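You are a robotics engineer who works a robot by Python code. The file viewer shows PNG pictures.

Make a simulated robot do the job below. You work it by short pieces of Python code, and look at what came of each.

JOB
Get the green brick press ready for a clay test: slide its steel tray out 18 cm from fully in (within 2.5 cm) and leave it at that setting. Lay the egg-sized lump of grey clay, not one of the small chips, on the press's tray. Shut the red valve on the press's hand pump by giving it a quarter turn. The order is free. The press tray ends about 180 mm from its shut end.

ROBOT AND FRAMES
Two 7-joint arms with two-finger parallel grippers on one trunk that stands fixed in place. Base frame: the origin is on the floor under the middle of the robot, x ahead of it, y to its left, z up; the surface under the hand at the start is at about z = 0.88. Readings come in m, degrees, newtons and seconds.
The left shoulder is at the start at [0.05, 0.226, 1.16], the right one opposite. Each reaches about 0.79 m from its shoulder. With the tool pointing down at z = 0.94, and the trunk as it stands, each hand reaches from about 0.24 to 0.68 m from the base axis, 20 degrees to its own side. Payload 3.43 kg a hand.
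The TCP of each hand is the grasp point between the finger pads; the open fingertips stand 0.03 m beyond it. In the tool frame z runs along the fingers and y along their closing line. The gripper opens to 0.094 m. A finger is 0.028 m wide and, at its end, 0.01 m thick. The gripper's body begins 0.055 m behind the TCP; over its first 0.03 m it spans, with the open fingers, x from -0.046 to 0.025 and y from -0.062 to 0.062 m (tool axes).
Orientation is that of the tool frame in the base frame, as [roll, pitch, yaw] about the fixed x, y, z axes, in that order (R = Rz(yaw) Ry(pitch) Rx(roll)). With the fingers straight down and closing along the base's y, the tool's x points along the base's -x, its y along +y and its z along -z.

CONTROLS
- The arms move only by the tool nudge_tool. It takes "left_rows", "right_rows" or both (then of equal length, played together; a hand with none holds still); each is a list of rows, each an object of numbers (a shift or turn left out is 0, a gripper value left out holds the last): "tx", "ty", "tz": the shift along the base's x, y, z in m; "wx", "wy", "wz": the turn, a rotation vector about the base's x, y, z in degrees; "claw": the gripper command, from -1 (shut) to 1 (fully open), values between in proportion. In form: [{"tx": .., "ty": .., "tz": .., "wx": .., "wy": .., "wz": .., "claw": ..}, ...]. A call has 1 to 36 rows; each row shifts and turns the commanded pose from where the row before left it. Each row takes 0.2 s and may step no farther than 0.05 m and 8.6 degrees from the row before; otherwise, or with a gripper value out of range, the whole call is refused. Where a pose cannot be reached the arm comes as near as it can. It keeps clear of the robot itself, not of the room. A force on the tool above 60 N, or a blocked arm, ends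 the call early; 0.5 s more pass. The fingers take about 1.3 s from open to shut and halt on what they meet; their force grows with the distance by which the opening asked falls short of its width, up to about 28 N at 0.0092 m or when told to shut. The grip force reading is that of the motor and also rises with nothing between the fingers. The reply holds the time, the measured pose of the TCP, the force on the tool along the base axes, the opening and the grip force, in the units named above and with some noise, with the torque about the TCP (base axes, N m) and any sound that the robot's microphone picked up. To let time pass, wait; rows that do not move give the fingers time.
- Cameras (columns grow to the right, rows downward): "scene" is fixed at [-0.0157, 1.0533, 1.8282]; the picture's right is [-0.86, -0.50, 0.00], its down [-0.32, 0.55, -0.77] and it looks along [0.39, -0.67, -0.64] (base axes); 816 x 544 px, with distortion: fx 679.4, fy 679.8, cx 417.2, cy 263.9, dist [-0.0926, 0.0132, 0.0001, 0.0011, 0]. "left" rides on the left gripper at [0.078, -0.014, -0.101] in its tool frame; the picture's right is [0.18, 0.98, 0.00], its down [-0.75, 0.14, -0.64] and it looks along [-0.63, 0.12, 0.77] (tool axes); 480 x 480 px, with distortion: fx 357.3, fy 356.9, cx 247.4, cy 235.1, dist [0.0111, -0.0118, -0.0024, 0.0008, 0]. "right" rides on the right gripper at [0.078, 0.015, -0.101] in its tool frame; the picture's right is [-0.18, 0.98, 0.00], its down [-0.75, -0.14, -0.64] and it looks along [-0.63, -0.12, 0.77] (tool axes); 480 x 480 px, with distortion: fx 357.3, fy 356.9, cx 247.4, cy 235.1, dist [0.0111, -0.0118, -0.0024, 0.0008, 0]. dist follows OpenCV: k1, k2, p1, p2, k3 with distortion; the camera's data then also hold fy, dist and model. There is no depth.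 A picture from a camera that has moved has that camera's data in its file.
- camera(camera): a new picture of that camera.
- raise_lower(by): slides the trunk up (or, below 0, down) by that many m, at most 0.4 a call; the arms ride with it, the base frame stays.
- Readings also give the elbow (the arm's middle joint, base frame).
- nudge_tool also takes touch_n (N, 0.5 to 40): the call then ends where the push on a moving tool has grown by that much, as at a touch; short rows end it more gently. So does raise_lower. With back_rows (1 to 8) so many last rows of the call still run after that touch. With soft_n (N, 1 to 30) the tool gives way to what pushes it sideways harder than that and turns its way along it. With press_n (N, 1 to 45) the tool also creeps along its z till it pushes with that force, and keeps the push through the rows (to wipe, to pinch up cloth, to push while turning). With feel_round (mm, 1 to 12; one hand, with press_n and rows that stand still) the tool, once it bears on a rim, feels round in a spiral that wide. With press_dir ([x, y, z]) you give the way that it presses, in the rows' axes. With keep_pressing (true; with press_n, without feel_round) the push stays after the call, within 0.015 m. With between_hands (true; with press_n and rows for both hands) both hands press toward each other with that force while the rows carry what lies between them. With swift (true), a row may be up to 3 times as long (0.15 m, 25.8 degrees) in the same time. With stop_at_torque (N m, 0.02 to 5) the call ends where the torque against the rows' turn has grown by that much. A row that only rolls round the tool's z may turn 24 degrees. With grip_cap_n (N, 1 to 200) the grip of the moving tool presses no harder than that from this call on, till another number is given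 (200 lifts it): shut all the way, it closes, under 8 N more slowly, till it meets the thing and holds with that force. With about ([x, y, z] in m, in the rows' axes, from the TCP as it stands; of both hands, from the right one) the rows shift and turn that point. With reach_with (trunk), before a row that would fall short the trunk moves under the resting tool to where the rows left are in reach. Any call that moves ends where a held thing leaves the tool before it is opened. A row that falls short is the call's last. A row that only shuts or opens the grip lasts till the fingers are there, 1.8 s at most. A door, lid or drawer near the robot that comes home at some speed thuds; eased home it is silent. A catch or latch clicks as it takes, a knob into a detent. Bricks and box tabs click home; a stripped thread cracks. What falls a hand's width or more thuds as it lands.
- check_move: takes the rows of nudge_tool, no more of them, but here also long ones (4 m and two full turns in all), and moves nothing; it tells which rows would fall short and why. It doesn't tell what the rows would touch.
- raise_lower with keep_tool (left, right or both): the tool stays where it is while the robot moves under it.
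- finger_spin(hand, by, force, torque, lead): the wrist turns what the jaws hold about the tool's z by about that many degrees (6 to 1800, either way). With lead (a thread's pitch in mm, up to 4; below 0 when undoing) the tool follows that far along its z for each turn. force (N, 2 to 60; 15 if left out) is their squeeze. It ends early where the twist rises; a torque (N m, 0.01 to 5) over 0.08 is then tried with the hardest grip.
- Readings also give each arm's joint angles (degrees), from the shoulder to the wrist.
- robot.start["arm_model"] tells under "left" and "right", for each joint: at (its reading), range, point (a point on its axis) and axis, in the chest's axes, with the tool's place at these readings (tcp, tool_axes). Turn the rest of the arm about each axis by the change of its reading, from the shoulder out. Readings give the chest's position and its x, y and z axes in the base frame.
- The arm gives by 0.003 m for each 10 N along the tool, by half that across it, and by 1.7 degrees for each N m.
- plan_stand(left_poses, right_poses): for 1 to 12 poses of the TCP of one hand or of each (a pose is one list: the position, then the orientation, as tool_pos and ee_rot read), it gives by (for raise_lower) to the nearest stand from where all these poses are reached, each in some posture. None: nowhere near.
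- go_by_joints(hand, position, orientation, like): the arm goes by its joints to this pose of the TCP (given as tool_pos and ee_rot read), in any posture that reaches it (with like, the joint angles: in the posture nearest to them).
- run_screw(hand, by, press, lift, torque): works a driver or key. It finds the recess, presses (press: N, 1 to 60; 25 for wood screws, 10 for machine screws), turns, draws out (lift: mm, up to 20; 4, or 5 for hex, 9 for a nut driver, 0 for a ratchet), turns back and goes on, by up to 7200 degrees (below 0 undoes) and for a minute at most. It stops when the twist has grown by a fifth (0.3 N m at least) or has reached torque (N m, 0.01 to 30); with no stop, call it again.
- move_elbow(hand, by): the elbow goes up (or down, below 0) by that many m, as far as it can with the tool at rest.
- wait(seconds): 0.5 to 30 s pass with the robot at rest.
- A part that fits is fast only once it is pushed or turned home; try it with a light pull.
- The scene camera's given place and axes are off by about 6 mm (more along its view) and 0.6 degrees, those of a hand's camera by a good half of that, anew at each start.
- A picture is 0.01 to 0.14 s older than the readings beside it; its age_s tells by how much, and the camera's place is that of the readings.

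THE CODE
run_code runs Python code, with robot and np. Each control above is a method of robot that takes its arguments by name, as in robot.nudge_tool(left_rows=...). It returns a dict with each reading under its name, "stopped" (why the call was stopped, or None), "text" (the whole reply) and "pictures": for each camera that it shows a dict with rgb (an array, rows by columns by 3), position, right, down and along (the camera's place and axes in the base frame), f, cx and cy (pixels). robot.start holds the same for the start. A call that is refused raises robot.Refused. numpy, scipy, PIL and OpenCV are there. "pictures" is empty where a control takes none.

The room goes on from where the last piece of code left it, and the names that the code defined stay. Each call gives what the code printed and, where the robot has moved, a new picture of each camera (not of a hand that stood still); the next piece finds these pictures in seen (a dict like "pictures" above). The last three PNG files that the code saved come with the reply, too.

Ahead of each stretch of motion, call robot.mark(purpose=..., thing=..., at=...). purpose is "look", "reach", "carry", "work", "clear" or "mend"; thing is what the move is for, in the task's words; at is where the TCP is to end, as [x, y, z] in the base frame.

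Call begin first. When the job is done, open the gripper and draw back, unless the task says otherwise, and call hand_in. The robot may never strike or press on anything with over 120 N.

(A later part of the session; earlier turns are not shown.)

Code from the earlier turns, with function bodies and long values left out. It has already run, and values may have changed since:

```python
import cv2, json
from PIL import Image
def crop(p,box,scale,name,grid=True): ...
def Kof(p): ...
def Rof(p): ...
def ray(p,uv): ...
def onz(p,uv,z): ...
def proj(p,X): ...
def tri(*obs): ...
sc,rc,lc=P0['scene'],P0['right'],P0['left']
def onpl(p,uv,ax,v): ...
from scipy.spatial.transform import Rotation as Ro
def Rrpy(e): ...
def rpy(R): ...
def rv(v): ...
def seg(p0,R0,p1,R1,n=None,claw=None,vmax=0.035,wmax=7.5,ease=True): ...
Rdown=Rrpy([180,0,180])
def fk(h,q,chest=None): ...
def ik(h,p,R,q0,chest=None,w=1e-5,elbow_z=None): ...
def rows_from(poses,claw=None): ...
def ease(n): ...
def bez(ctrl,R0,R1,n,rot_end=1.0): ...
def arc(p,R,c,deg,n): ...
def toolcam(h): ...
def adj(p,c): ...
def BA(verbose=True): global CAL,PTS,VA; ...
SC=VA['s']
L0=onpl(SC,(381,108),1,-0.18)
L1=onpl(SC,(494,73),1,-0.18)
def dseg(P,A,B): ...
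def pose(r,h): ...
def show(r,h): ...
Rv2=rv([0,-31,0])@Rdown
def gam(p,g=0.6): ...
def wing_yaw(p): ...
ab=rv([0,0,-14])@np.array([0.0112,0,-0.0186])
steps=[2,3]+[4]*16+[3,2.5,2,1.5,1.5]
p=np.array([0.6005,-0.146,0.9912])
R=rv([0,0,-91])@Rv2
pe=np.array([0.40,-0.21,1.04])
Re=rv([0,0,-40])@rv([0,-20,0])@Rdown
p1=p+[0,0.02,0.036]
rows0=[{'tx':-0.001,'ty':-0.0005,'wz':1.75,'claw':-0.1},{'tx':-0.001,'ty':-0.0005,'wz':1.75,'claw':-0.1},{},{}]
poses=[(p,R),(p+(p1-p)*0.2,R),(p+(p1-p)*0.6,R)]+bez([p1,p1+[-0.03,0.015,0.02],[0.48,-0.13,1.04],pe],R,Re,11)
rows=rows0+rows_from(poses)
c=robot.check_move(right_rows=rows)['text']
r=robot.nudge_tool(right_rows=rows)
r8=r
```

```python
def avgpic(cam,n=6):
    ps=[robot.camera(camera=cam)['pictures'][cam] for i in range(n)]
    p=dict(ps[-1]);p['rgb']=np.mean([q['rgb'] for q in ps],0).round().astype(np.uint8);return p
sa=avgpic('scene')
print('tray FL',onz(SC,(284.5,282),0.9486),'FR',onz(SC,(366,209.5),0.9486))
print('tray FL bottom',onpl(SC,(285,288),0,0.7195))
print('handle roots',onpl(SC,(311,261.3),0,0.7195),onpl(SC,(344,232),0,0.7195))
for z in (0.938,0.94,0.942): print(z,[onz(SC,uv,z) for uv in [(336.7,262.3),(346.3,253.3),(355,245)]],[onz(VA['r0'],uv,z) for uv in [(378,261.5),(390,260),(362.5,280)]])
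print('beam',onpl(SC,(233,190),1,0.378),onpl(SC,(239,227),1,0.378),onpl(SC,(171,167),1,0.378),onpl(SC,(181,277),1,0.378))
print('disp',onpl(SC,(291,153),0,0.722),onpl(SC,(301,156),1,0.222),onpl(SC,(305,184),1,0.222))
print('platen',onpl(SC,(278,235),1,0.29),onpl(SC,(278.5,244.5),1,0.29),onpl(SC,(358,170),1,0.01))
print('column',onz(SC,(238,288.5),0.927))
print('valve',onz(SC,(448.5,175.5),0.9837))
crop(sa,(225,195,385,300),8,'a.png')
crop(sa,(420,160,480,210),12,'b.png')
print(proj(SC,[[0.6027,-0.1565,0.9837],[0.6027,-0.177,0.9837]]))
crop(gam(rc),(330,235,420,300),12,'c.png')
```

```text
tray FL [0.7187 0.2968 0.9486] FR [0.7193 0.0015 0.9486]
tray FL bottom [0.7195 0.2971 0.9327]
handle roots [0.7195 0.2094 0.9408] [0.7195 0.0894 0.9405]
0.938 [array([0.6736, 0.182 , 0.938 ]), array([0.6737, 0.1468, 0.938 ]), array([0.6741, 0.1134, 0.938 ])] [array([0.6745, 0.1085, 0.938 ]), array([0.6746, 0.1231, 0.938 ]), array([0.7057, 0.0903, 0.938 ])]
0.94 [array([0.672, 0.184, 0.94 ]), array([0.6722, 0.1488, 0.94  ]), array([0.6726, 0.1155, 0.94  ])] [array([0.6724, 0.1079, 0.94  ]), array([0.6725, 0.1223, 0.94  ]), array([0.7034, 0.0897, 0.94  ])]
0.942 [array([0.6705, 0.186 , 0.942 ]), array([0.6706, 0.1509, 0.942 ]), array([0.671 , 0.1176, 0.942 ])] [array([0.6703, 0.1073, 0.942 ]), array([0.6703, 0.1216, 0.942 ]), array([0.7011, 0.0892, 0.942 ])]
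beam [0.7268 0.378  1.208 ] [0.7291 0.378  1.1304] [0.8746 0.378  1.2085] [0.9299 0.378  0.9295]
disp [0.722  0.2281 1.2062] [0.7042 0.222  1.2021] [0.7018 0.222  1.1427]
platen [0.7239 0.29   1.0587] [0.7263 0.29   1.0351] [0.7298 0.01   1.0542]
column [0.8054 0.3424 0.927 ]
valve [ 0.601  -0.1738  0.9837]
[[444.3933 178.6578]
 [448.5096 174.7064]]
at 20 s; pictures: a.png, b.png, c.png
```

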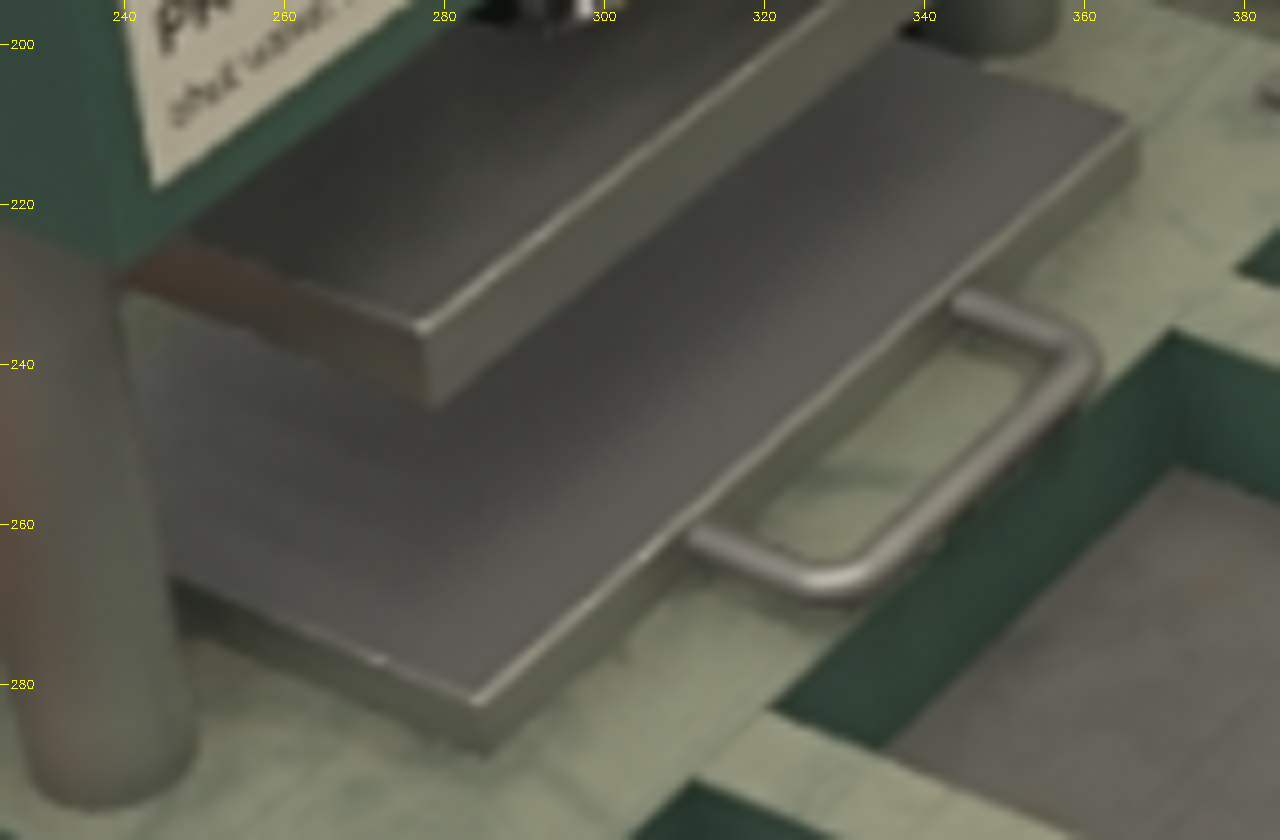

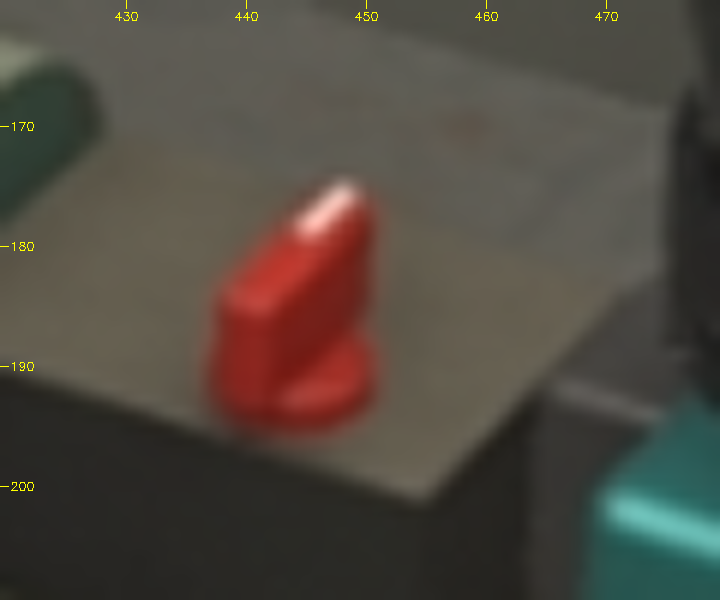

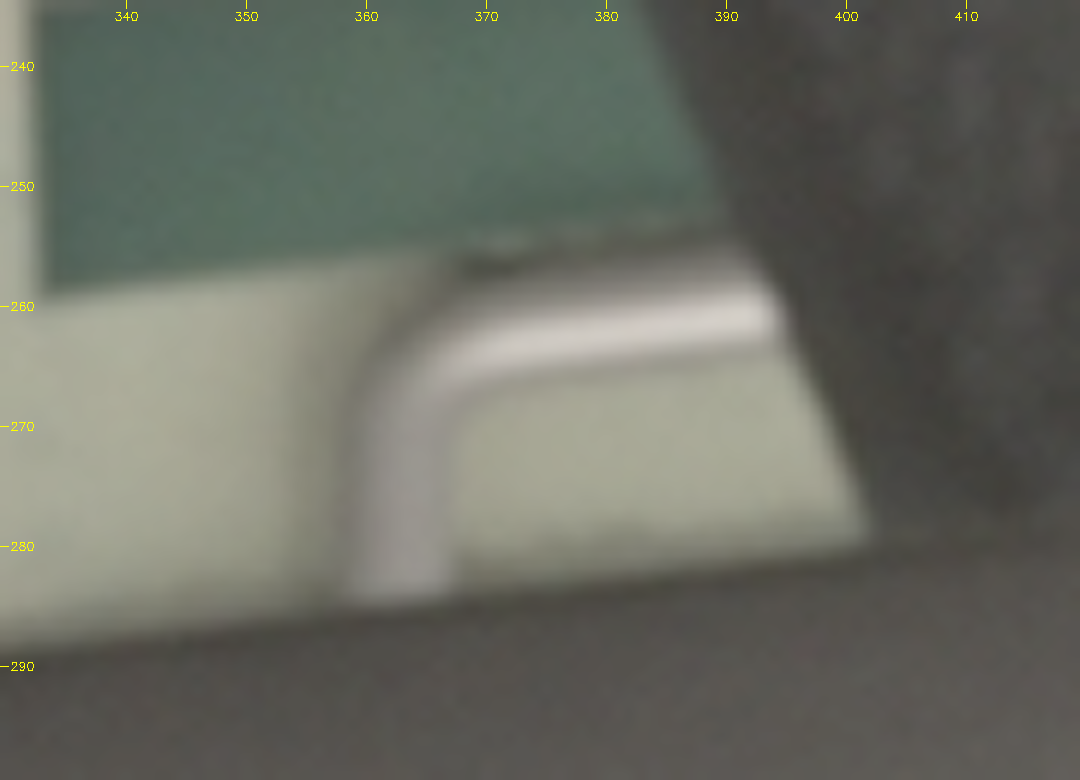

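```python
print('tray rear',onz(SC,(245,236.5),0.9486))
bar=np.array([0.672,0.149,0.9405])
Rg=rv([0,-23,0])@rv([0,0,90])@Rdown
g=bar-0.020*Rg[:,2]; preL=np.array([0.615,0.149,1.025]);print(g,rpy(Rg))
q0=np.array(r8['left_joint angles'])
for ez in (1.12,1.17,1.22):
    q1,e=ik('left',preL,Rg,np.array([88,27,-90,70,-115,70,-45.]),elbow_z=ez);print(ez,q1.round(1),e)
    for s in np.linspace(0,1,11):
        p,R,pts=fk('left',q0+(q1-q0)*s);print('  ',p,R[:,2],pts[3],pts[5])
```

```text
tray rear [0.8887 0.2213 0.9486]
[0.6642 0.149  0.9589] [-157.    0.  -90.]
1.12 [  80.1   25.4  -65.8   75.1 -120.6   90.1  -46.7] 1.3377283339683159e-06
   [0.2852 0.2928 1.204 ] [ 0.001  0.    -1.   ] [0.0635 0.4767 1.3309] [0.2849 0.2928 1.394 ]
   [0.3108 0.3425 1.1982] [ 0.1149 -0.1158 -0.9866] [0.049  0.5026 1.2845] [0.2889 0.3645 1.3856]
   [0.3357 0.3849 1.177 ] [ 0.2012 -0.2085 -0.9571] [0.048  0.5199 1.2343] [0.2974 0.4244 1.3589]
   [0.3643 0.4123 1.1433] [ 0.2548 -0.2816 -0.9251] [0.061  0.5276 1.1846] [0.3158 0.4657 1.319 ]
   [0.3986 0.4197 1.1029] [ 0.2769 -0.3358 -0.9003] [0.087  0.5257 1.14  ] [0.346  0.4835 1.274 ]
   [0.4383 0.4055 1.0631] [ 0.2733 -0.368  -0.8888] [0.1236 0.5142 1.1045] [0.3864 0.4754 1.232 ]
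   [0.4805 0.3717 1.0303] [ 0.255  -0.3711 -0.8929] [0.1674 0.4934 1.081 ] [0.432  0.4421 1.2   ]
   [0.5215 0.3231 1.0088] [ 0.2385 -0.3368 -0.9109] [0.2142 0.4642 1.0712] [0.4762 0.387  1.1819]
   [0.5583 0.266  1.0005] [ 0.2439 -0.2603 -0.9342] [0.2595 0.4277 1.0756] [0.512  0.3154 1.178 ]
   [0.5895 0.2065 1.0058] [ 0.2908 -0.1439 -0.9459] [0.2991 0.3852 1.0929] [0.5342 0.2337 1.1855]
   [0.615 0.149 1.025] [ 0.3907 -0.     -0.9205] [0.3292 0.3381 1.1207] [0.5408 0.1489 1.1999]
1.17 [  91.5   28.1  -85.    75.1 -107.1   80.2  -42.3] 4.1519679236618174e-07
   [0.2852 0.2928 1.204 ] [ 0.001  0.    -1.   ] [0.0635 0.4767 1.3309] [0.2849 0.2928 1.394 ]
   [0.3099 0.3405 1.1963] [ 0.107  -0.1405 -0.9843] [0.0467 0.5023 1.2853] [0.2895 0.3671 1.3833]
   [0.3351 0.3792 1.1733] [ 0.1896 -0.2564 -0.9478] [0.0449 0.5195 1.2356] [0.299  0.4278 1.3534]
   [0.365  0.4011 1.1384] [ 0.2401 -0.3484 -0.9061] [0.0586 0.5275 1.1872] [0.3193 0.4673 1.3105]
   [0.4011 0.4016 1.0982] [ 0.2577 -0.4157 -0.8723] [0.0864 0.5261 1.1451] [0.3521 0.4805 1.2639]
   [0.4419 0.3803 1.0601] [ 0.248  -0.4537 -0.8559] [0.1254 0.5154 1.1138] [0.3947 0.4664 1.2227]
   [0.4834 0.3408 1.0297] [ 0.2242 -0.4547 -0.862 ] [0.1713 0.4958 1.0963] [0.4408 0.4271 1.1935]
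   [0.5221 0.2903 1.0101] [ 0.2055 -0.41   -0.8886] [0.2192 0.4683 1.0942] [0.4831 0.3681 1.1789]
   [0.5561 0.2371 1.0021] [ 0.2153 -0.315  -0.9243] [0.264  0.4338 1.1073] [0.5152 0.2968 1.1777]
   [0.5863 0.1885 1.0063] [ 0.274  -0.1733 -0.946 ] [0.3012 0.3938 1.1336] [0.5343 0.2213 1.1861]
   [0.615 0.149 1.025] [ 0.3907 -0.     -0.9205] [0.3271 0.3496 1.17  ] [0.5408 0.1489 1.1999]
1.22 [ 103.    27.2 -104.1   75.1  -94.1   69.7  -40.3] 7.273961624037708e-07
   [0.2852 0.2928 1.204 ] [ 0.001  0.    -1.   ] [0.0635 0.4767 1.3309] [0.2849 0.2928 1.394 ]
   [0.3094 0.3384 1.194 ] [ 0.1012 -0.1714 -0.98  ] [0.0446 0.5027 1.2843] [0.2901 0.3709 1.3802]
   [0.3355 0.3728 1.1685] [ 0.1815 -0.3152 -0.9315] [0.0429 0.52   1.2334] [0.301  0.4326 1.3455]
   [0.3676 0.3877 1.132 ] [ 0.2283 -0.4288 -0.8741] [0.0586 0.5277 1.1848] [0.3242 0.4691 1.2981]
   [0.406  0.379  1.0919] [ 0.2383 -0.5097 -0.8267] [0.0898 0.5256 1.1444] [0.3607 0.4758 1.249 ]
   [0.4476 0.3478 1.0555] [ 0.2184 -0.553  -0.8041] [0.1325 0.514  1.1173] [0.4061 0.4528 1.2083]
   [0.4873 0.3007 1.0274] [ 0.1849 -0.5503 -0.8142] [0.1814 0.4934 1.1067] [0.4522 0.4052 1.1821]
   [0.5221 0.2477 1.0089] [ 0.162  -0.493  -0.8548] [0.2301 0.4649 1.1137] [0.4913 0.3413 1.1713]
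   [0.5523 0.1997 1.0002] [ 0.1773 -0.3766 -0.9092] [0.273  0.4299 1.137 ] [0.5187 0.2712 1.173 ]
   [0.582  0.1655 1.0035] [ 0.2522 -0.2063 -0.9454] [0.305  0.3898 1.1737] [0.534  0.2046 1.1832]
   [0.615 0.149 1.025] [ 0.3907  0.     -0.9205] [0.3227 0.3461 1.2194] [0.5408 0.1489 1.1999]
at 20 s; pictures: none, as the robot has not moved
```

```python
preL=np.array([0.618,0.149,1.032])
q1,e=ik('left',preL,Rg,np.array([91,28,-85,75,-107,80,-42.]),elbow_z=1.17)
robot.mark(purpose='reach',thing='steel tray (its handle)',at=[float(x) for x in g])
r=robot.go_by_joints(hand='left',position=[float(x) for x in preL],orientation=[float(x) for x in rpy(Rg)],like=[float(x) for x in q1]); show(r,'left'); r9=r
```

```text
stopped: None
clock: 24.1
left_tool_pos: [0.6188, 0.1503, 1.0316]
left_ee_rot: [-157.0, -0.2, -90.2]
left_wrist_force: [-0.7, 0.2, 0.1]
left_wrist_torque: [-0.01, 0.0, 0.03]
left_width: 0.0942
left_gripper_force: 0.1
left_joint angles: [91.0, 27.4, -82.6, 73.9, -107.8, 81.6, -43.6]
left_elbow: [0.328, 0.3488, 1.1658]
chest position: [-0.0003, 0.0002, 1.1597]
at 24 s; pictures: scene, left
```

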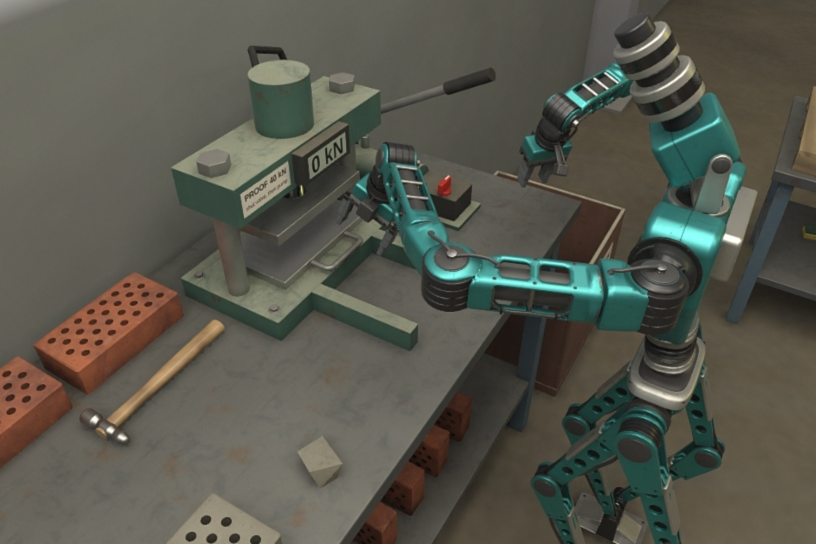

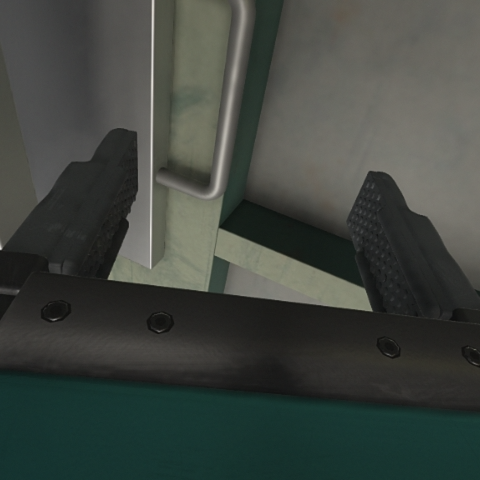

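```python
lc1=seen['left'];C=adj(lc1,CAL['left'])
def overlay(p,C,lines,box,scale,name):
    x0,y0,x1,y1=box
    c=np.ascontiguousarray(cv2.resize(gam(p,0.8)[y0:y1,x0:x1],None,fx=scale,fy=scale,interpolation=cv2.INTER_CUBIC))
    for A,B in lines:
        uv=proj(C,np.linspace(A,B,15));uv=((uv-[x0,y0]+0.5)*scale).astype(np.int32)
        cv2.polylines(c,[uv],False,(255,0,0),1)
    Image.fromarray(c).save(name)
HL=[([0.672,0.089,0.9405],[0.672,0.209,0.9405]),([0.672,0.209,0.9405],[0.7195,0.209,0.9405]),([0.7195,0.05,0.9486],[0.7195,0.297,0.9486]),([0.7195,0.297,0.9486],[0.8,0.297,0.9486]),([0.6725,0.06,0.927],[0.6725,0.35,0.927]),([0.6725,0.2445,0.927],[0.55,0.2445,0.927]),([0.6725,0.06,0.879],[0.6725,0.2445,0.879])]
overlay(lc1,C,HL,(80,0,360,300),4,'a.png')
```

```text
at 24 s; pictures: a.png
```

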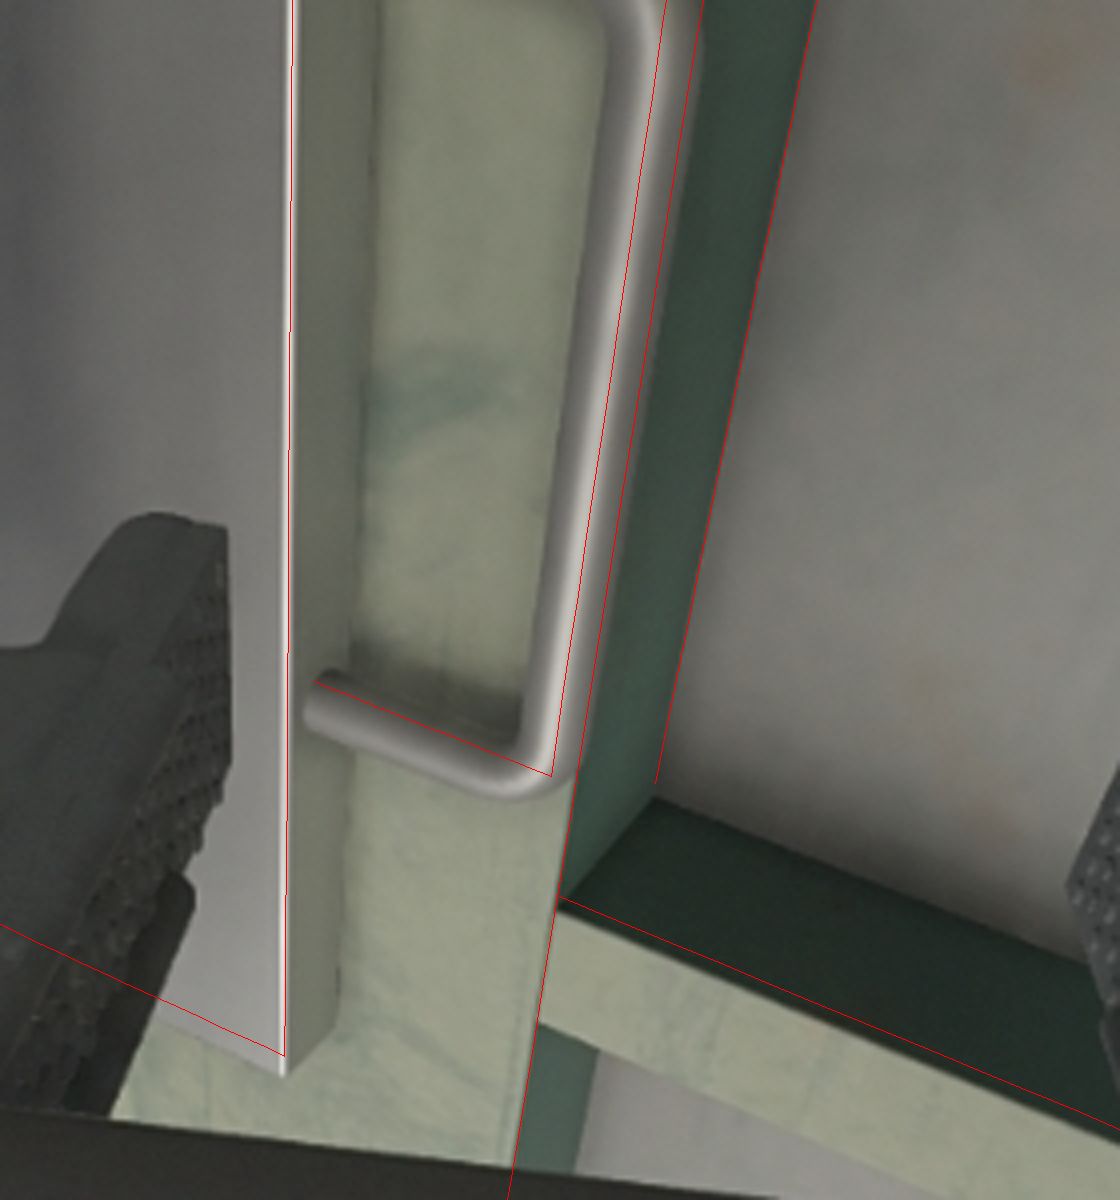

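```python
p=np.array([0.6186,0.150,1.031])
g1=g-0.012*Rg[:,2]
r=robot.nudge_tool(left_rows=rows_from(bez([p,g-0.045*Rg[:,2],g1],Rg,Rg,6),-0.2))
print(r['stopped'],r['left_tool_pos'],r['left_wrist_force'])
if not r['stopped']:
    r=robot.nudge_tool(left_rows=seg(g1,Rg,g,Rg,n=3),touch_n=5)
show(r,'left'); r10=r
lc2=robot.camera(camera='left')['pictures']['left']
overlay(lc2,adj(lc2,CAL['left']),HL,(40,0,400,330),3,'a.png')
```

```text
None [0.6595, 0.148, 0.9714] [0.1, 0.0, 0.0]
stopped: None
clock: 26.8
left_tool_pos: [0.664, 0.1474, 0.9591]
left_ee_rot: [-157.2, 0.2, -90.2]
left_wrist_force: [-0.1, 0.4, 0.0]
left_wrist_torque: [-0.02, -0.03, 0.05]
left_width: 0.0376
left_gripper_force: 0.1
left_joint angles: [84.9, 19.3, -84.8, 56.2, -110.2, 72.1, -51.3]
left_elbow: [0.3422, 0.3061, 1.1391]
left joints allow a turn about the tool's z of: [120.0, -230.0]
chest position: [-0.0003, 0.0002, 1.1597]
at 27 s; pictures: scene, left, a.png
```

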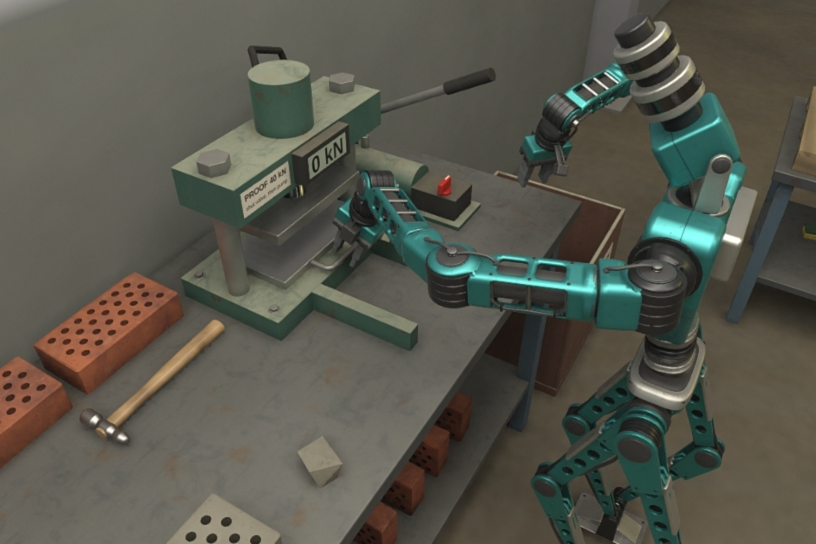

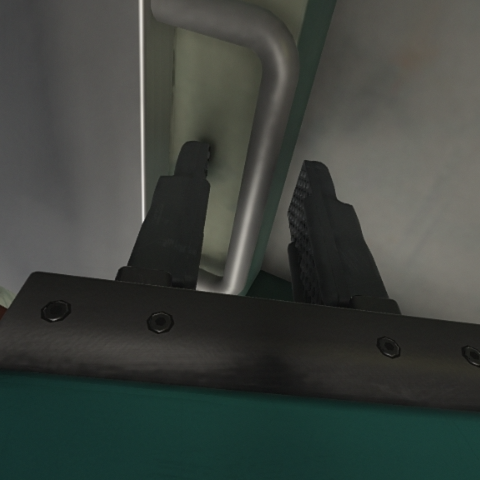

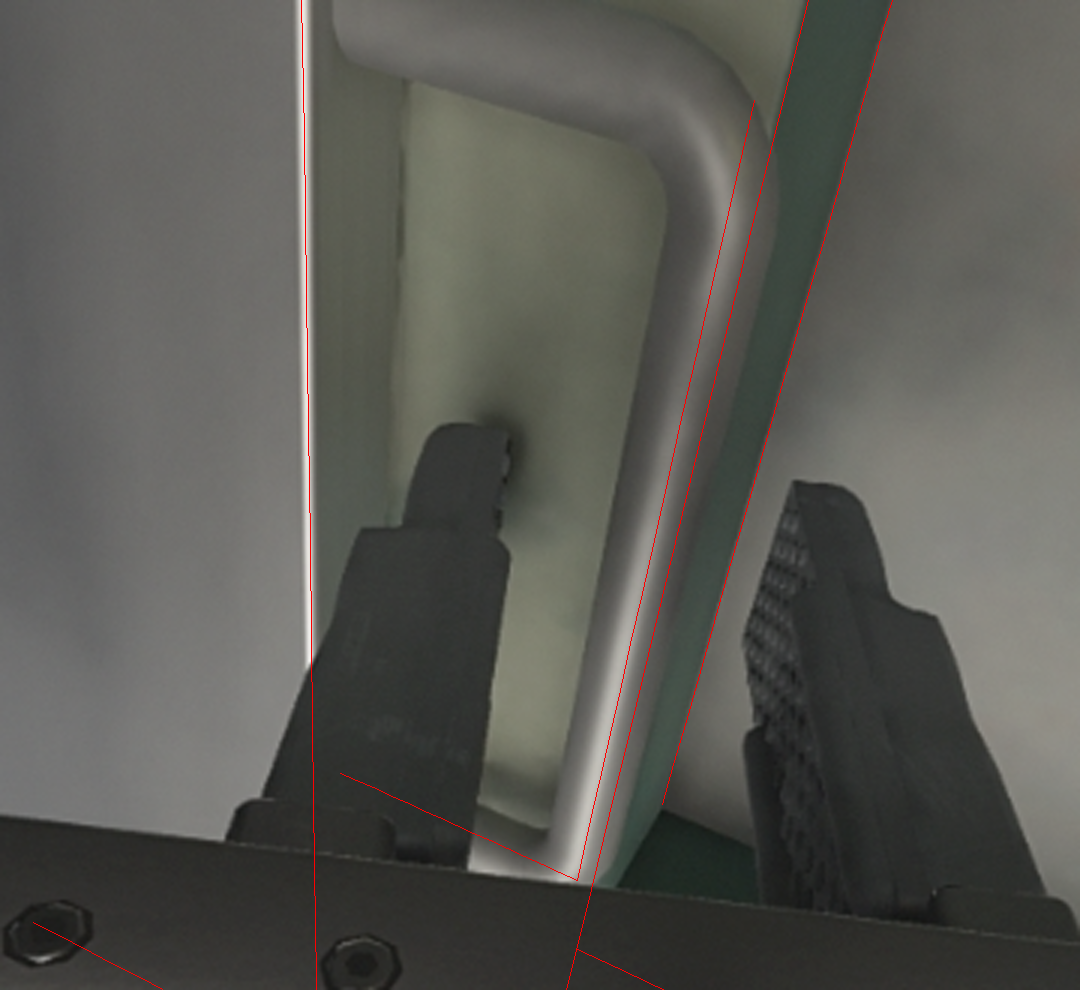

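```python
r=robot.nudge_tool(left_rows=[{'claw':-1},{},{}]); show(r,'left'); r11=r
print(robot.check_move(left_rows=[{'tx':-0.02}]*9)['text'])
```

```text
stopped: None
clock: 28.2
left_tool_pos: [0.6639, 0.1476, 0.9591]
left_ee_rot: [-157.2, 0.0, -89.8]
left_wrist_force: [0.0, -0.1, 0.1]
left_mean force: [-0.27, -0.1, 0.21]
left_wrist_torque: [-0.14, 0.02, 0.24]
left_width: 0.0117
left_gripper_force: 28.5
left_joint angles: [84.8, 19.3, -84.7, 56.2, -110.2, 72.2, -50.8]
left_elbow: [0.3412, 0.3081, 1.1344]
left joints allow a turn about the tool's z of: [120.0, -230.0]
chest position: [-0.0003, 0.0002, 1.1597]
every row is in reach
at 28 s; pictures: scene, left
```

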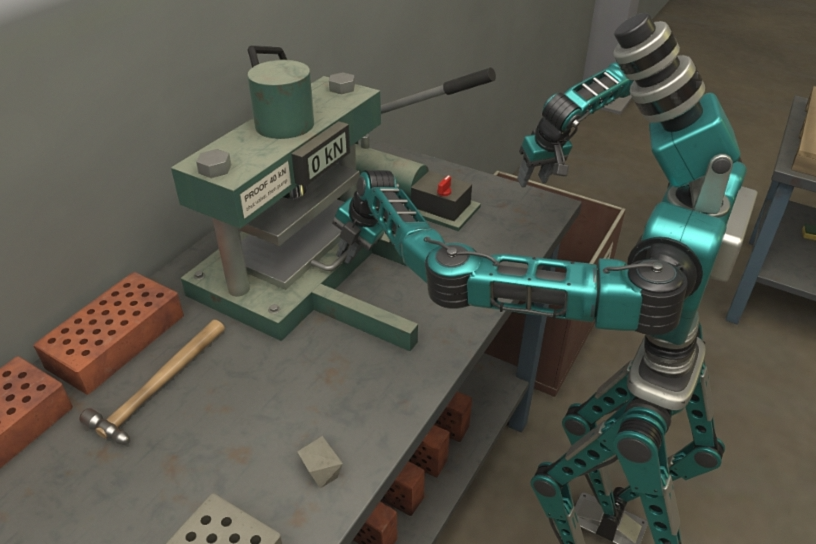

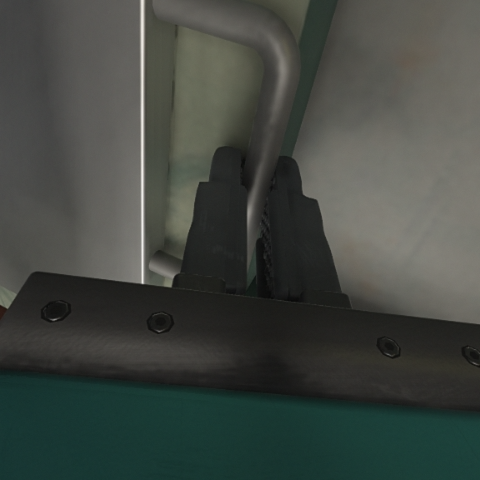

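```python
steps=[0.003,0.006,0.01]+[0.014]*10+[0.01,0.006,0.003,0.002];print(sum(steps))
robot.mark(purpose='work',thing='steel tray',at=[0.484,0.1476,0.959])
r=robot.nudge_tool(left_rows=[{'tx':-s} for s in steps]+[{},{}]); show(r,'left'); r12=r
```

```text
0.18
stopped: None
clock: 32.1
left_tool_pos: [0.4866, 0.1484, 0.9593]
left_ee_rot: [-156.6, -0.2, -89.7]
left_wrist_force: [6.2, -1.1, 0.5]
left_mean force: [5.53, -0.74, 0.01]
left_wrist_torque: [-0.11, -0.14, 0.25]
left_width: 0.0117
left_gripper_force: 28.0
left_joint angles: [82.7, 42.4, -86.2, 111.5, -117.3, 82.5, -19.4]
left_elbow: [0.2867, 0.4183, 1.1314]
left joints allow a turn about the tool's z of: [160.0, -220.0]
chest position: [0.0005, 0.0002, 1.1612]
at 32 s; pictures: scene, left
```

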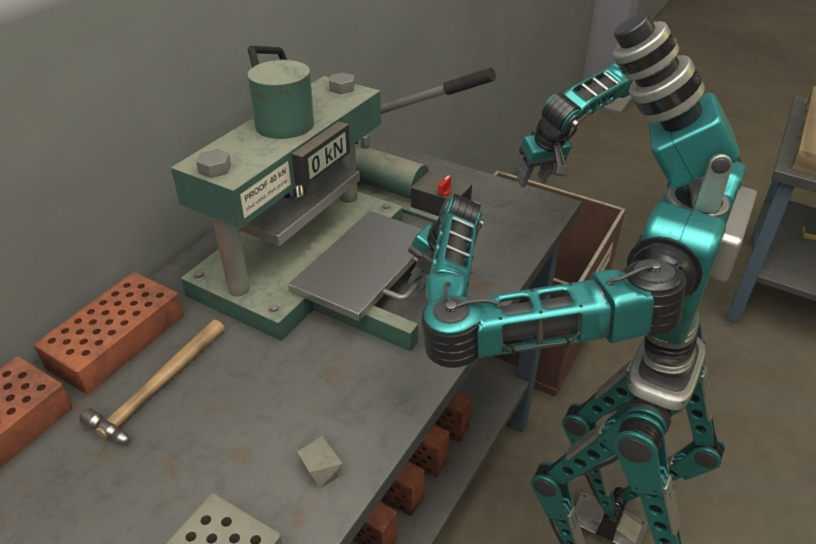

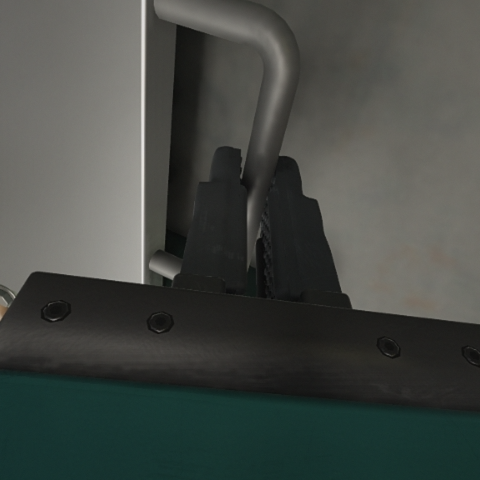

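```python
sb=avgpic('scene')
crop(sb,(275,200,435,335),7,'a.png')
crop(gam(sb,0.8),(285,425,355,500),14,'b.png')
crop(gam(lc,0.7),(390,155,475,235),12,'c.png')
for n in 'ABDE': print(n,PTS['lump'+n])
for z in (0.905,0.912,0.92): print(z,'C',onz(SC,(322,435.2),z),proj(VA['l0'],onz(SC,(322,435.2),z)),'F',onz(SC,(296.8,451),z),proj(VA['l0'],onz(SC,(296.8,451),z)))
for z in (0.879,0.89): print(onz(VA['l0'],(401.5,190.5),z))
```

```text
A [0.3963 0.5628 0.9069]
B [0.4286 0.606  0.9133]
D [0.4133 0.6038 0.8784]
E [0.4009 0.5738 0.8786]
0.905 C [0.4568 0.5347 0.905 ] [[400.1895 210.5798]] F [0.4734 0.5813 0.905 ] [[425.7813 224.6282]]
0.912 C [0.4532 0.5387 0.912 ] [[405.8089 211.926 ]] F [0.4696 0.5848 0.912 ] [[431.4067 226.0295]]
0.92 C [0.4491 0.5432 0.92  ] [[412.4404 213.5142]] F [0.4654 0.589  0.92  ] [[438.0413 227.682 ]]
[0.4403 0.5377 0.879 ]
[0.4343 0.531  0.89  ]
at 32 s; pictures: a.png, b.png, c.png
```

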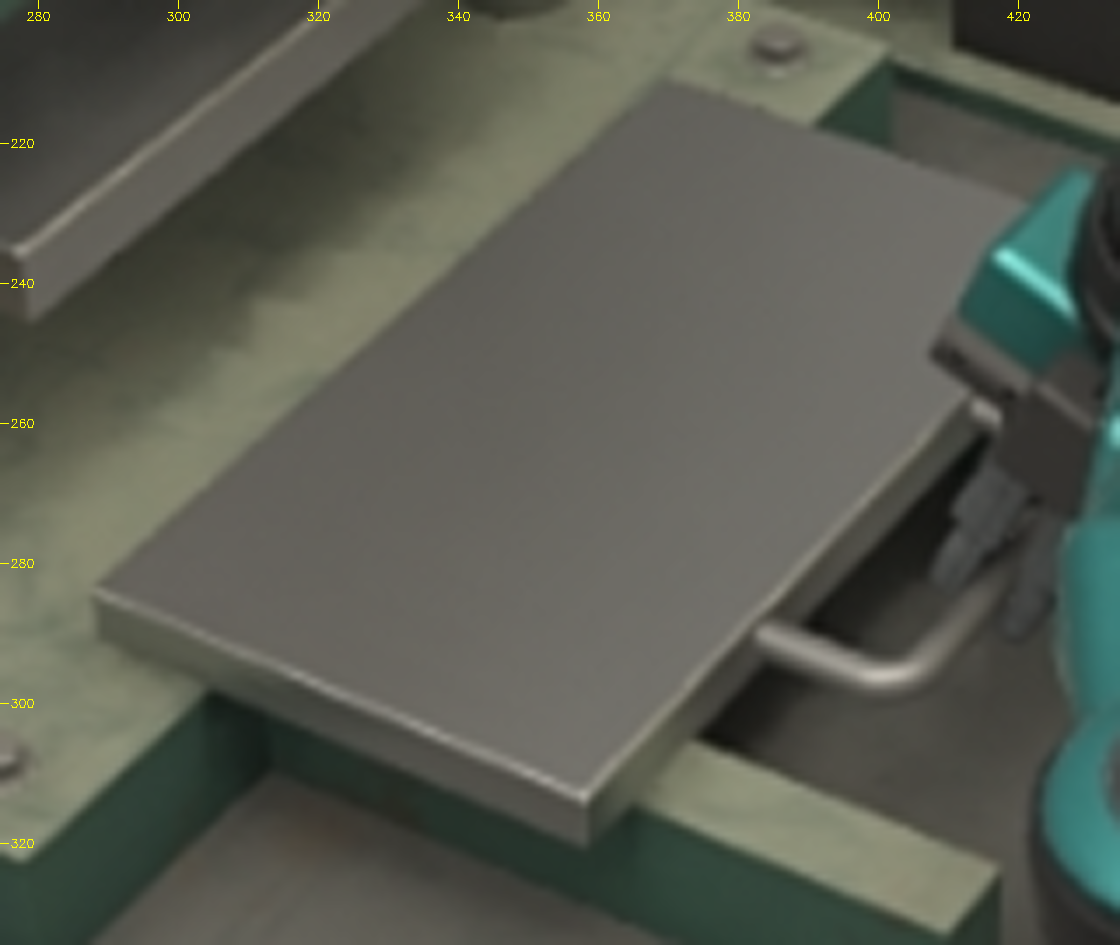

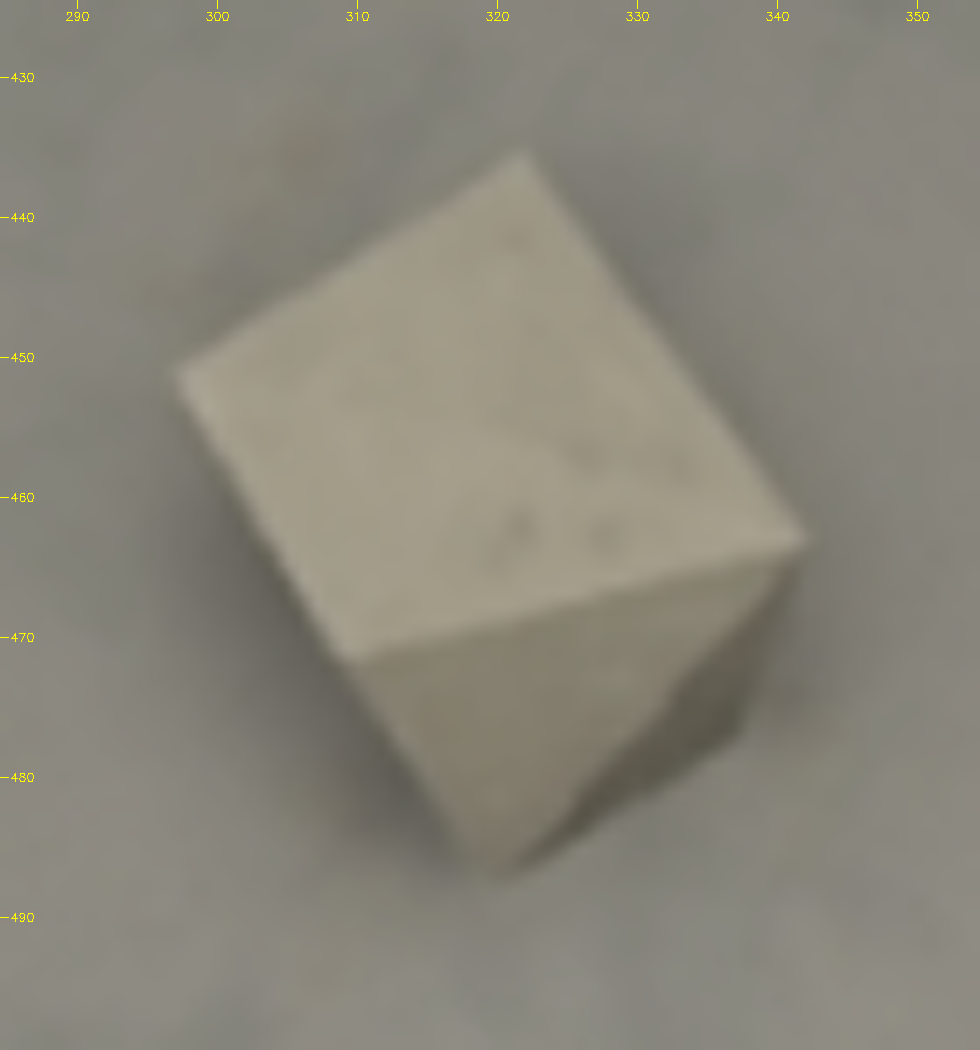

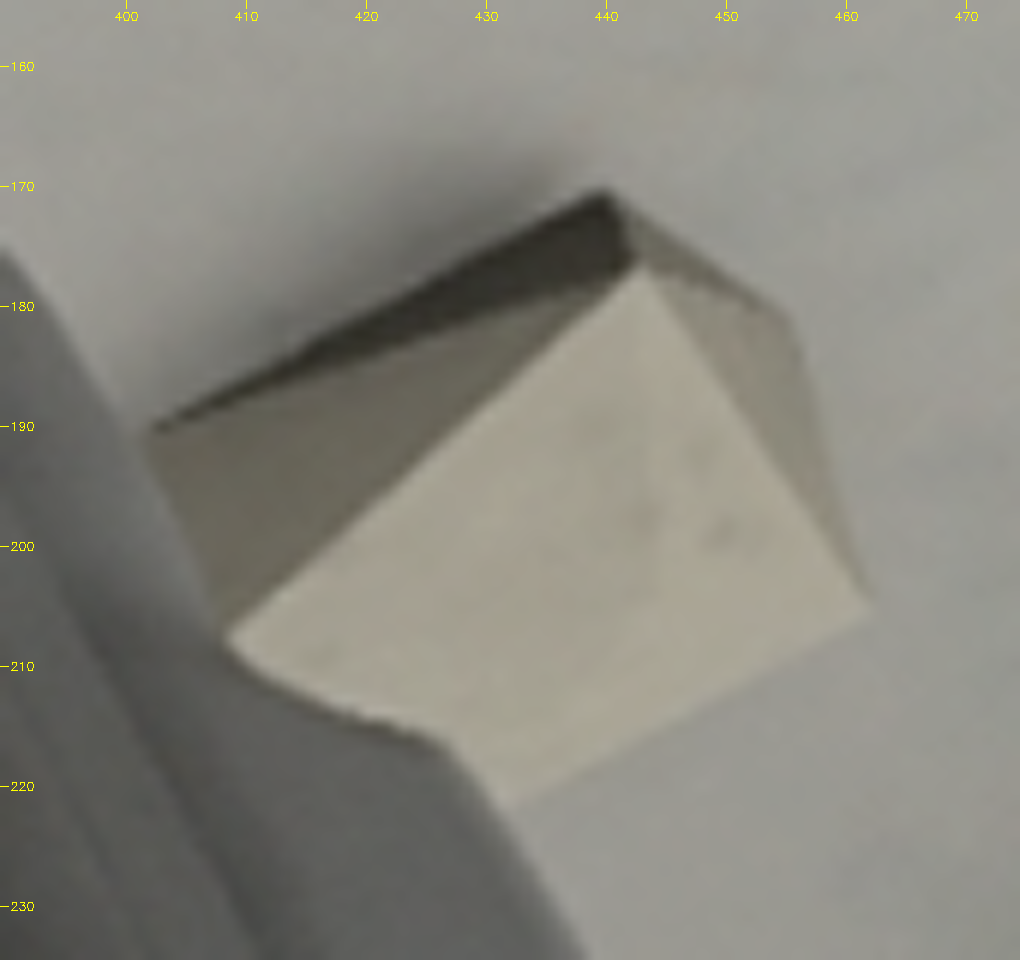

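```python
fl=onz(SC,(358.3,313.3),0.9486);bl=onz(SC,(287.7,283.7),0.9486);print('tray corners',fl,bl,onz(SC,(369.3,210.7),0.9486),'out by',0.7187-fl[0])
assert abs(0.7187-fl[0]-0.18)<0.008
p=np.array([0.486,0.148,0.959])
Rl2=rv([0,0,153])@Rdown; lump=np.array([0.4383,0.570,0.914]); preC=lump+[0,0,0.075]
rows0=[{'tx':0.001,'claw':-0.25},{'tx':0.001,'claw':-0.25},{}]
p1=p-0.03*Rg[:,2]
posesA=[(p,Rg),(p+(p1-p)*0.35,Rg),(p1,Rg)]
posesB=bez([p1,p1-0.07*Rg[:,2],[0.44,0.35,1.05],preC+[0,0,0.07],preC],Rg,Rl2,17)
rb=rows_from(posesB)
for k in range(3,len(rb)): rb[k]['claw']=0.8
rows=rows0+rows_from(posesA)+rb
c=robot.check_move(left_rows=rows+[{'tz':-0.075}])['text'];print(c)
assert 'every row' in c
robot.mark(purpose='clear',thing='steel tray',at=[float(x) for x in p1])
r=robot.nudge_tool(left_rows=rows0)
print(r['stopped'],r['left_width'],r['left_wrist_force'])
robot.mark(purpose='reach',thing='lump of grey clay',at=[float(x) for x in lump])
r=robot.nudge_tool(left_rows=rows[3:]); show(r,'left'); r13=r
```

```text
tray corners [0.5415 0.297  0.9486] [0.7099 0.2976 0.9486] [0.7101 0.0016 0.9486] out by 0.17724390592376316
every row is in reach
None 0.0345 [1.1, 0.6, -0.4]
stopped: None
clock: 37.9
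left_tool_pos: [0.438, 0.57, 0.9903]
left_ee_rot: [179.8, -0.2, -27.2]
left_wrist_force: [0.3, 0.7, -0.3]
left_wrist_torque: [-0.02, -0.02, -0.03]
left_width: 0.084
left_gripper_force: 0.0
left_joint angles: [81.2, 74.4, -74.7, 67.5, -94.5, 95.3, -34.7]
left_elbow: [0.1491, 0.5103, 1.154]
left joints allow a turn about the tool's z of: [130.0, -200.0]
chest position: [0.0006, 0.0007, 1.1628]
at 38 s; pictures: scene, left
```

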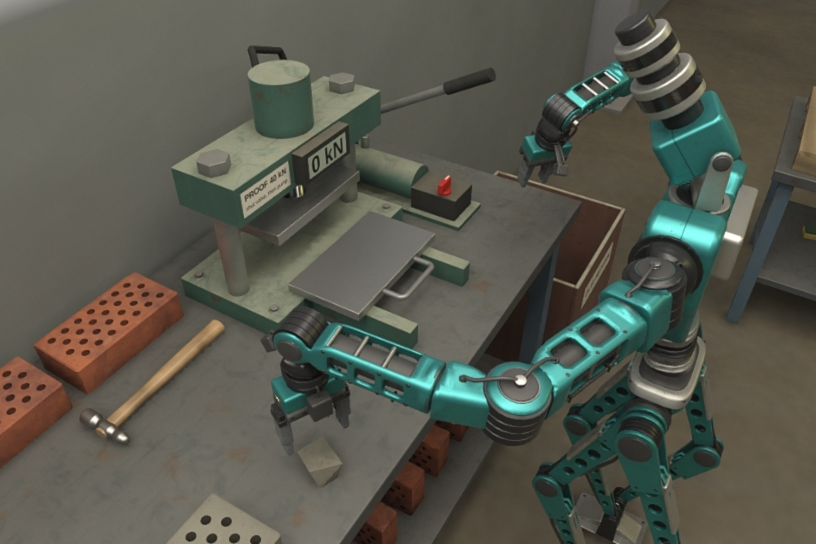

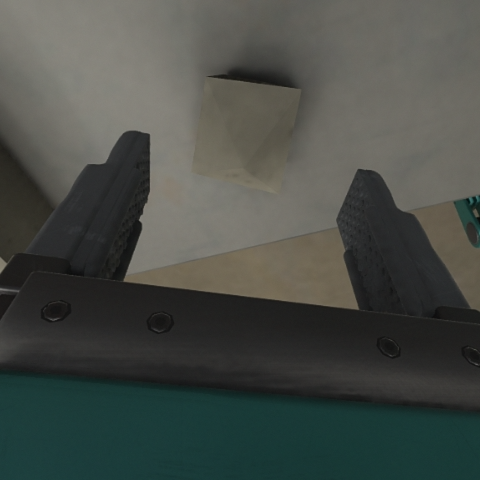

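```python
lc3=seen['left'];C=adj(lc3,CAL['left'])
Q={}
for n,(a,b) in dict(A=((342.3,463),(278,194)),B=((309.3,471.7),(192,171.5)),C=((322,435.2),(301.5,89)),F=((296.8,451),(204,76))).items():
    Q[n],e=tri((SC,a),(C,b));print(n,Q[n],e)
cen=np.mean(list(Q.values()),0);print(cen)
assert np.linalg.norm(cen[:2]-lump[:2])<0.006
tgt=np.array([cen[0],cen[1],0.9145]);p=np.array([0.438,0.570,0.9898])
r=robot.nudge_tool(left_rows=rows_from(bez([p,tgt],Rl2,Rl2,7)))
print(r['stopped'],r['left_tool_pos'],r['left_wrist_force'])
if not r['stopped'] and abs(r['left_wrist_force'][2])<4:
    r=robot.nudge_tool(left_rows=[{'claw':-1},{},{}],grip_cap_n=14)
show(r,'left'); r14=r
```

```text
A [0.3954 0.5656 0.9094] [0.001, 0.001]
B [0.4278 0.6078 0.9151] [0.0006, 0.0006]
C [0.4531 0.5401 0.913 ] [0.0009, 0.0009]
F [0.4715 0.584  0.9093] [0.0007, 0.0007]
[0.437  0.5744 0.9117]
None [0.4384, 0.5744, 0.9146] [-0.3, -0.4, -0.2]
stopped: None
clock: 41.9
left_tool_pos: [0.4383, 0.5741, 0.9149]
left_ee_rot: [179.9, 0.0, -27.2]
left_wrist_force: [0.1, -1.0, 0.1]
left_mean force: [0.0, -0.03, 0.16]
left_wrist_torque: [0.0, 0.04, 0.0]
left_width: 0.0553
left_gripper_force: 12.2
left_joint angles: [72.1, 73.5, -77.0, 65.5, -92.8, 84.2, -35.6]
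left_elbow: [0.1513, 0.5083, 1.1367]
left joints allow a turn about the tool's z of: [130.0, -200.0]
chest position: [0.0006, 0.0007, 1.1628]
at 42 s; pictures: scene, left
```

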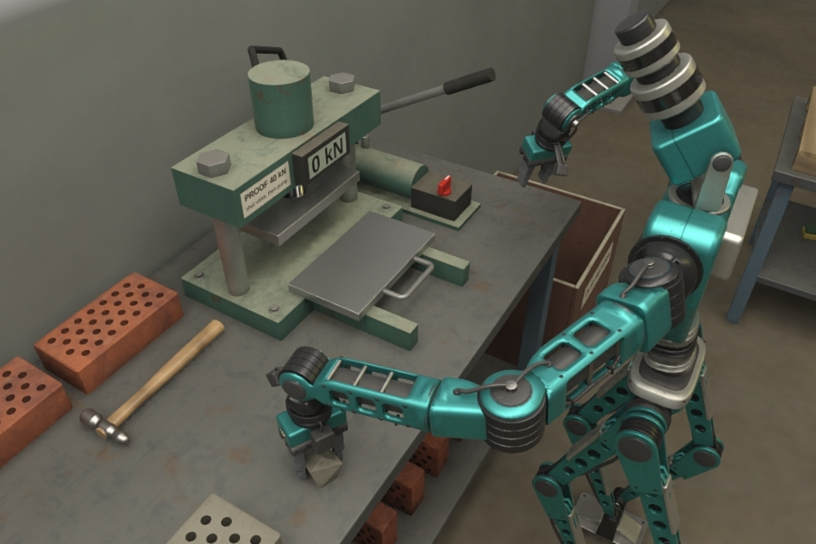

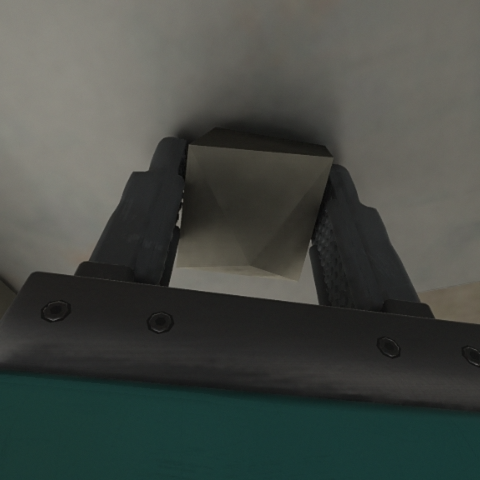

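```python
p=np.array([0.438,0.5742,0.9148]);Rp=rv([0,0,90])@Rdown
place=np.array([0.612,0.155,0.9845]);preP=place+[0,0,0.012]
poses=bez([p,p+[0,0,0.16],[0.52,0.36,1.04],[0.60,0.155,1.075],preP],Rl2,Rp,22)
w=Ro.from_matrix(Rp@Rl2.T).as_rotvec(degrees=True)
poses=[(a,rv(w*np.clip((k-2)/13,0,1))@Rl2) for k,(a,b) in enumerate(poses)]
print(np.array([a for a,b in poses]))
rows=rows_from(poses)
c=robot.check_move(left_rows=rows+[{'tz':-0.02}])['text'];print(c)
assert 'every row' in c
robot.mark(purpose='carry',thing='lump of grey clay',at=[float(x) for x in place])
r=robot.nudge_tool(left_rows=rows); show(r,'left'); r15=r
```

```text
[[0.438  0.5742 0.9148]
 [0.4381 0.5738 0.9254]
 [0.4394 0.5706 0.9462]
 [0.4431 0.561  0.9705]
 [0.4491 0.5454 0.9909]
 [0.4567 0.5256 1.0067]
 [0.4652 0.5035 1.0185]
 [0.4742 0.4803 1.0273]
 [0.4835 0.4564 1.0339]
 [0.4929 0.4322 1.0389]
 [0.5024 0.4078 1.0426]
 [0.512  0.3833 1.0453]
 [0.5217 0.3588 1.0472]
 [0.5315 0.3342 1.0483]
 [0.5414 0.3097 1.0486]
 [0.5513 0.2852 1.0483]
 [0.5613 0.2607 1.047 ]
 [0.5715 0.2364 1.0447]
 [0.5818 0.2124 1.0408]
 [0.5923 0.189  1.0343]
 [0.6027 0.1677 1.0228]
 [0.6098 0.1565 1.0067]
 [0.612  0.155  0.9965]]
every row is in reach
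stopped: None
clock: 46.8
left_tool_pos: [0.6126, 0.1539, 0.9959]
left_ee_rot: [179.9, 0.1, -90.3]
left_wrist_force: [1.0, 0.6, -2.2]
left_wrist_torque: [0.02, -0.03, 0.0]
left_width: 0.0552
left_gripper_force: 12.1
left_joint angles: [89.7, 15.0, -82.2, 45.7, -95.7, 95.4, -59.8]
left_elbow: [0.3511, 0.2864, 1.1607]
left joints allow a turn about the tool's z of: [110.0, -230.0]
chest position: [0.0004, 0.0007, 1.16]
at 47 s; pictures: scene, left
```

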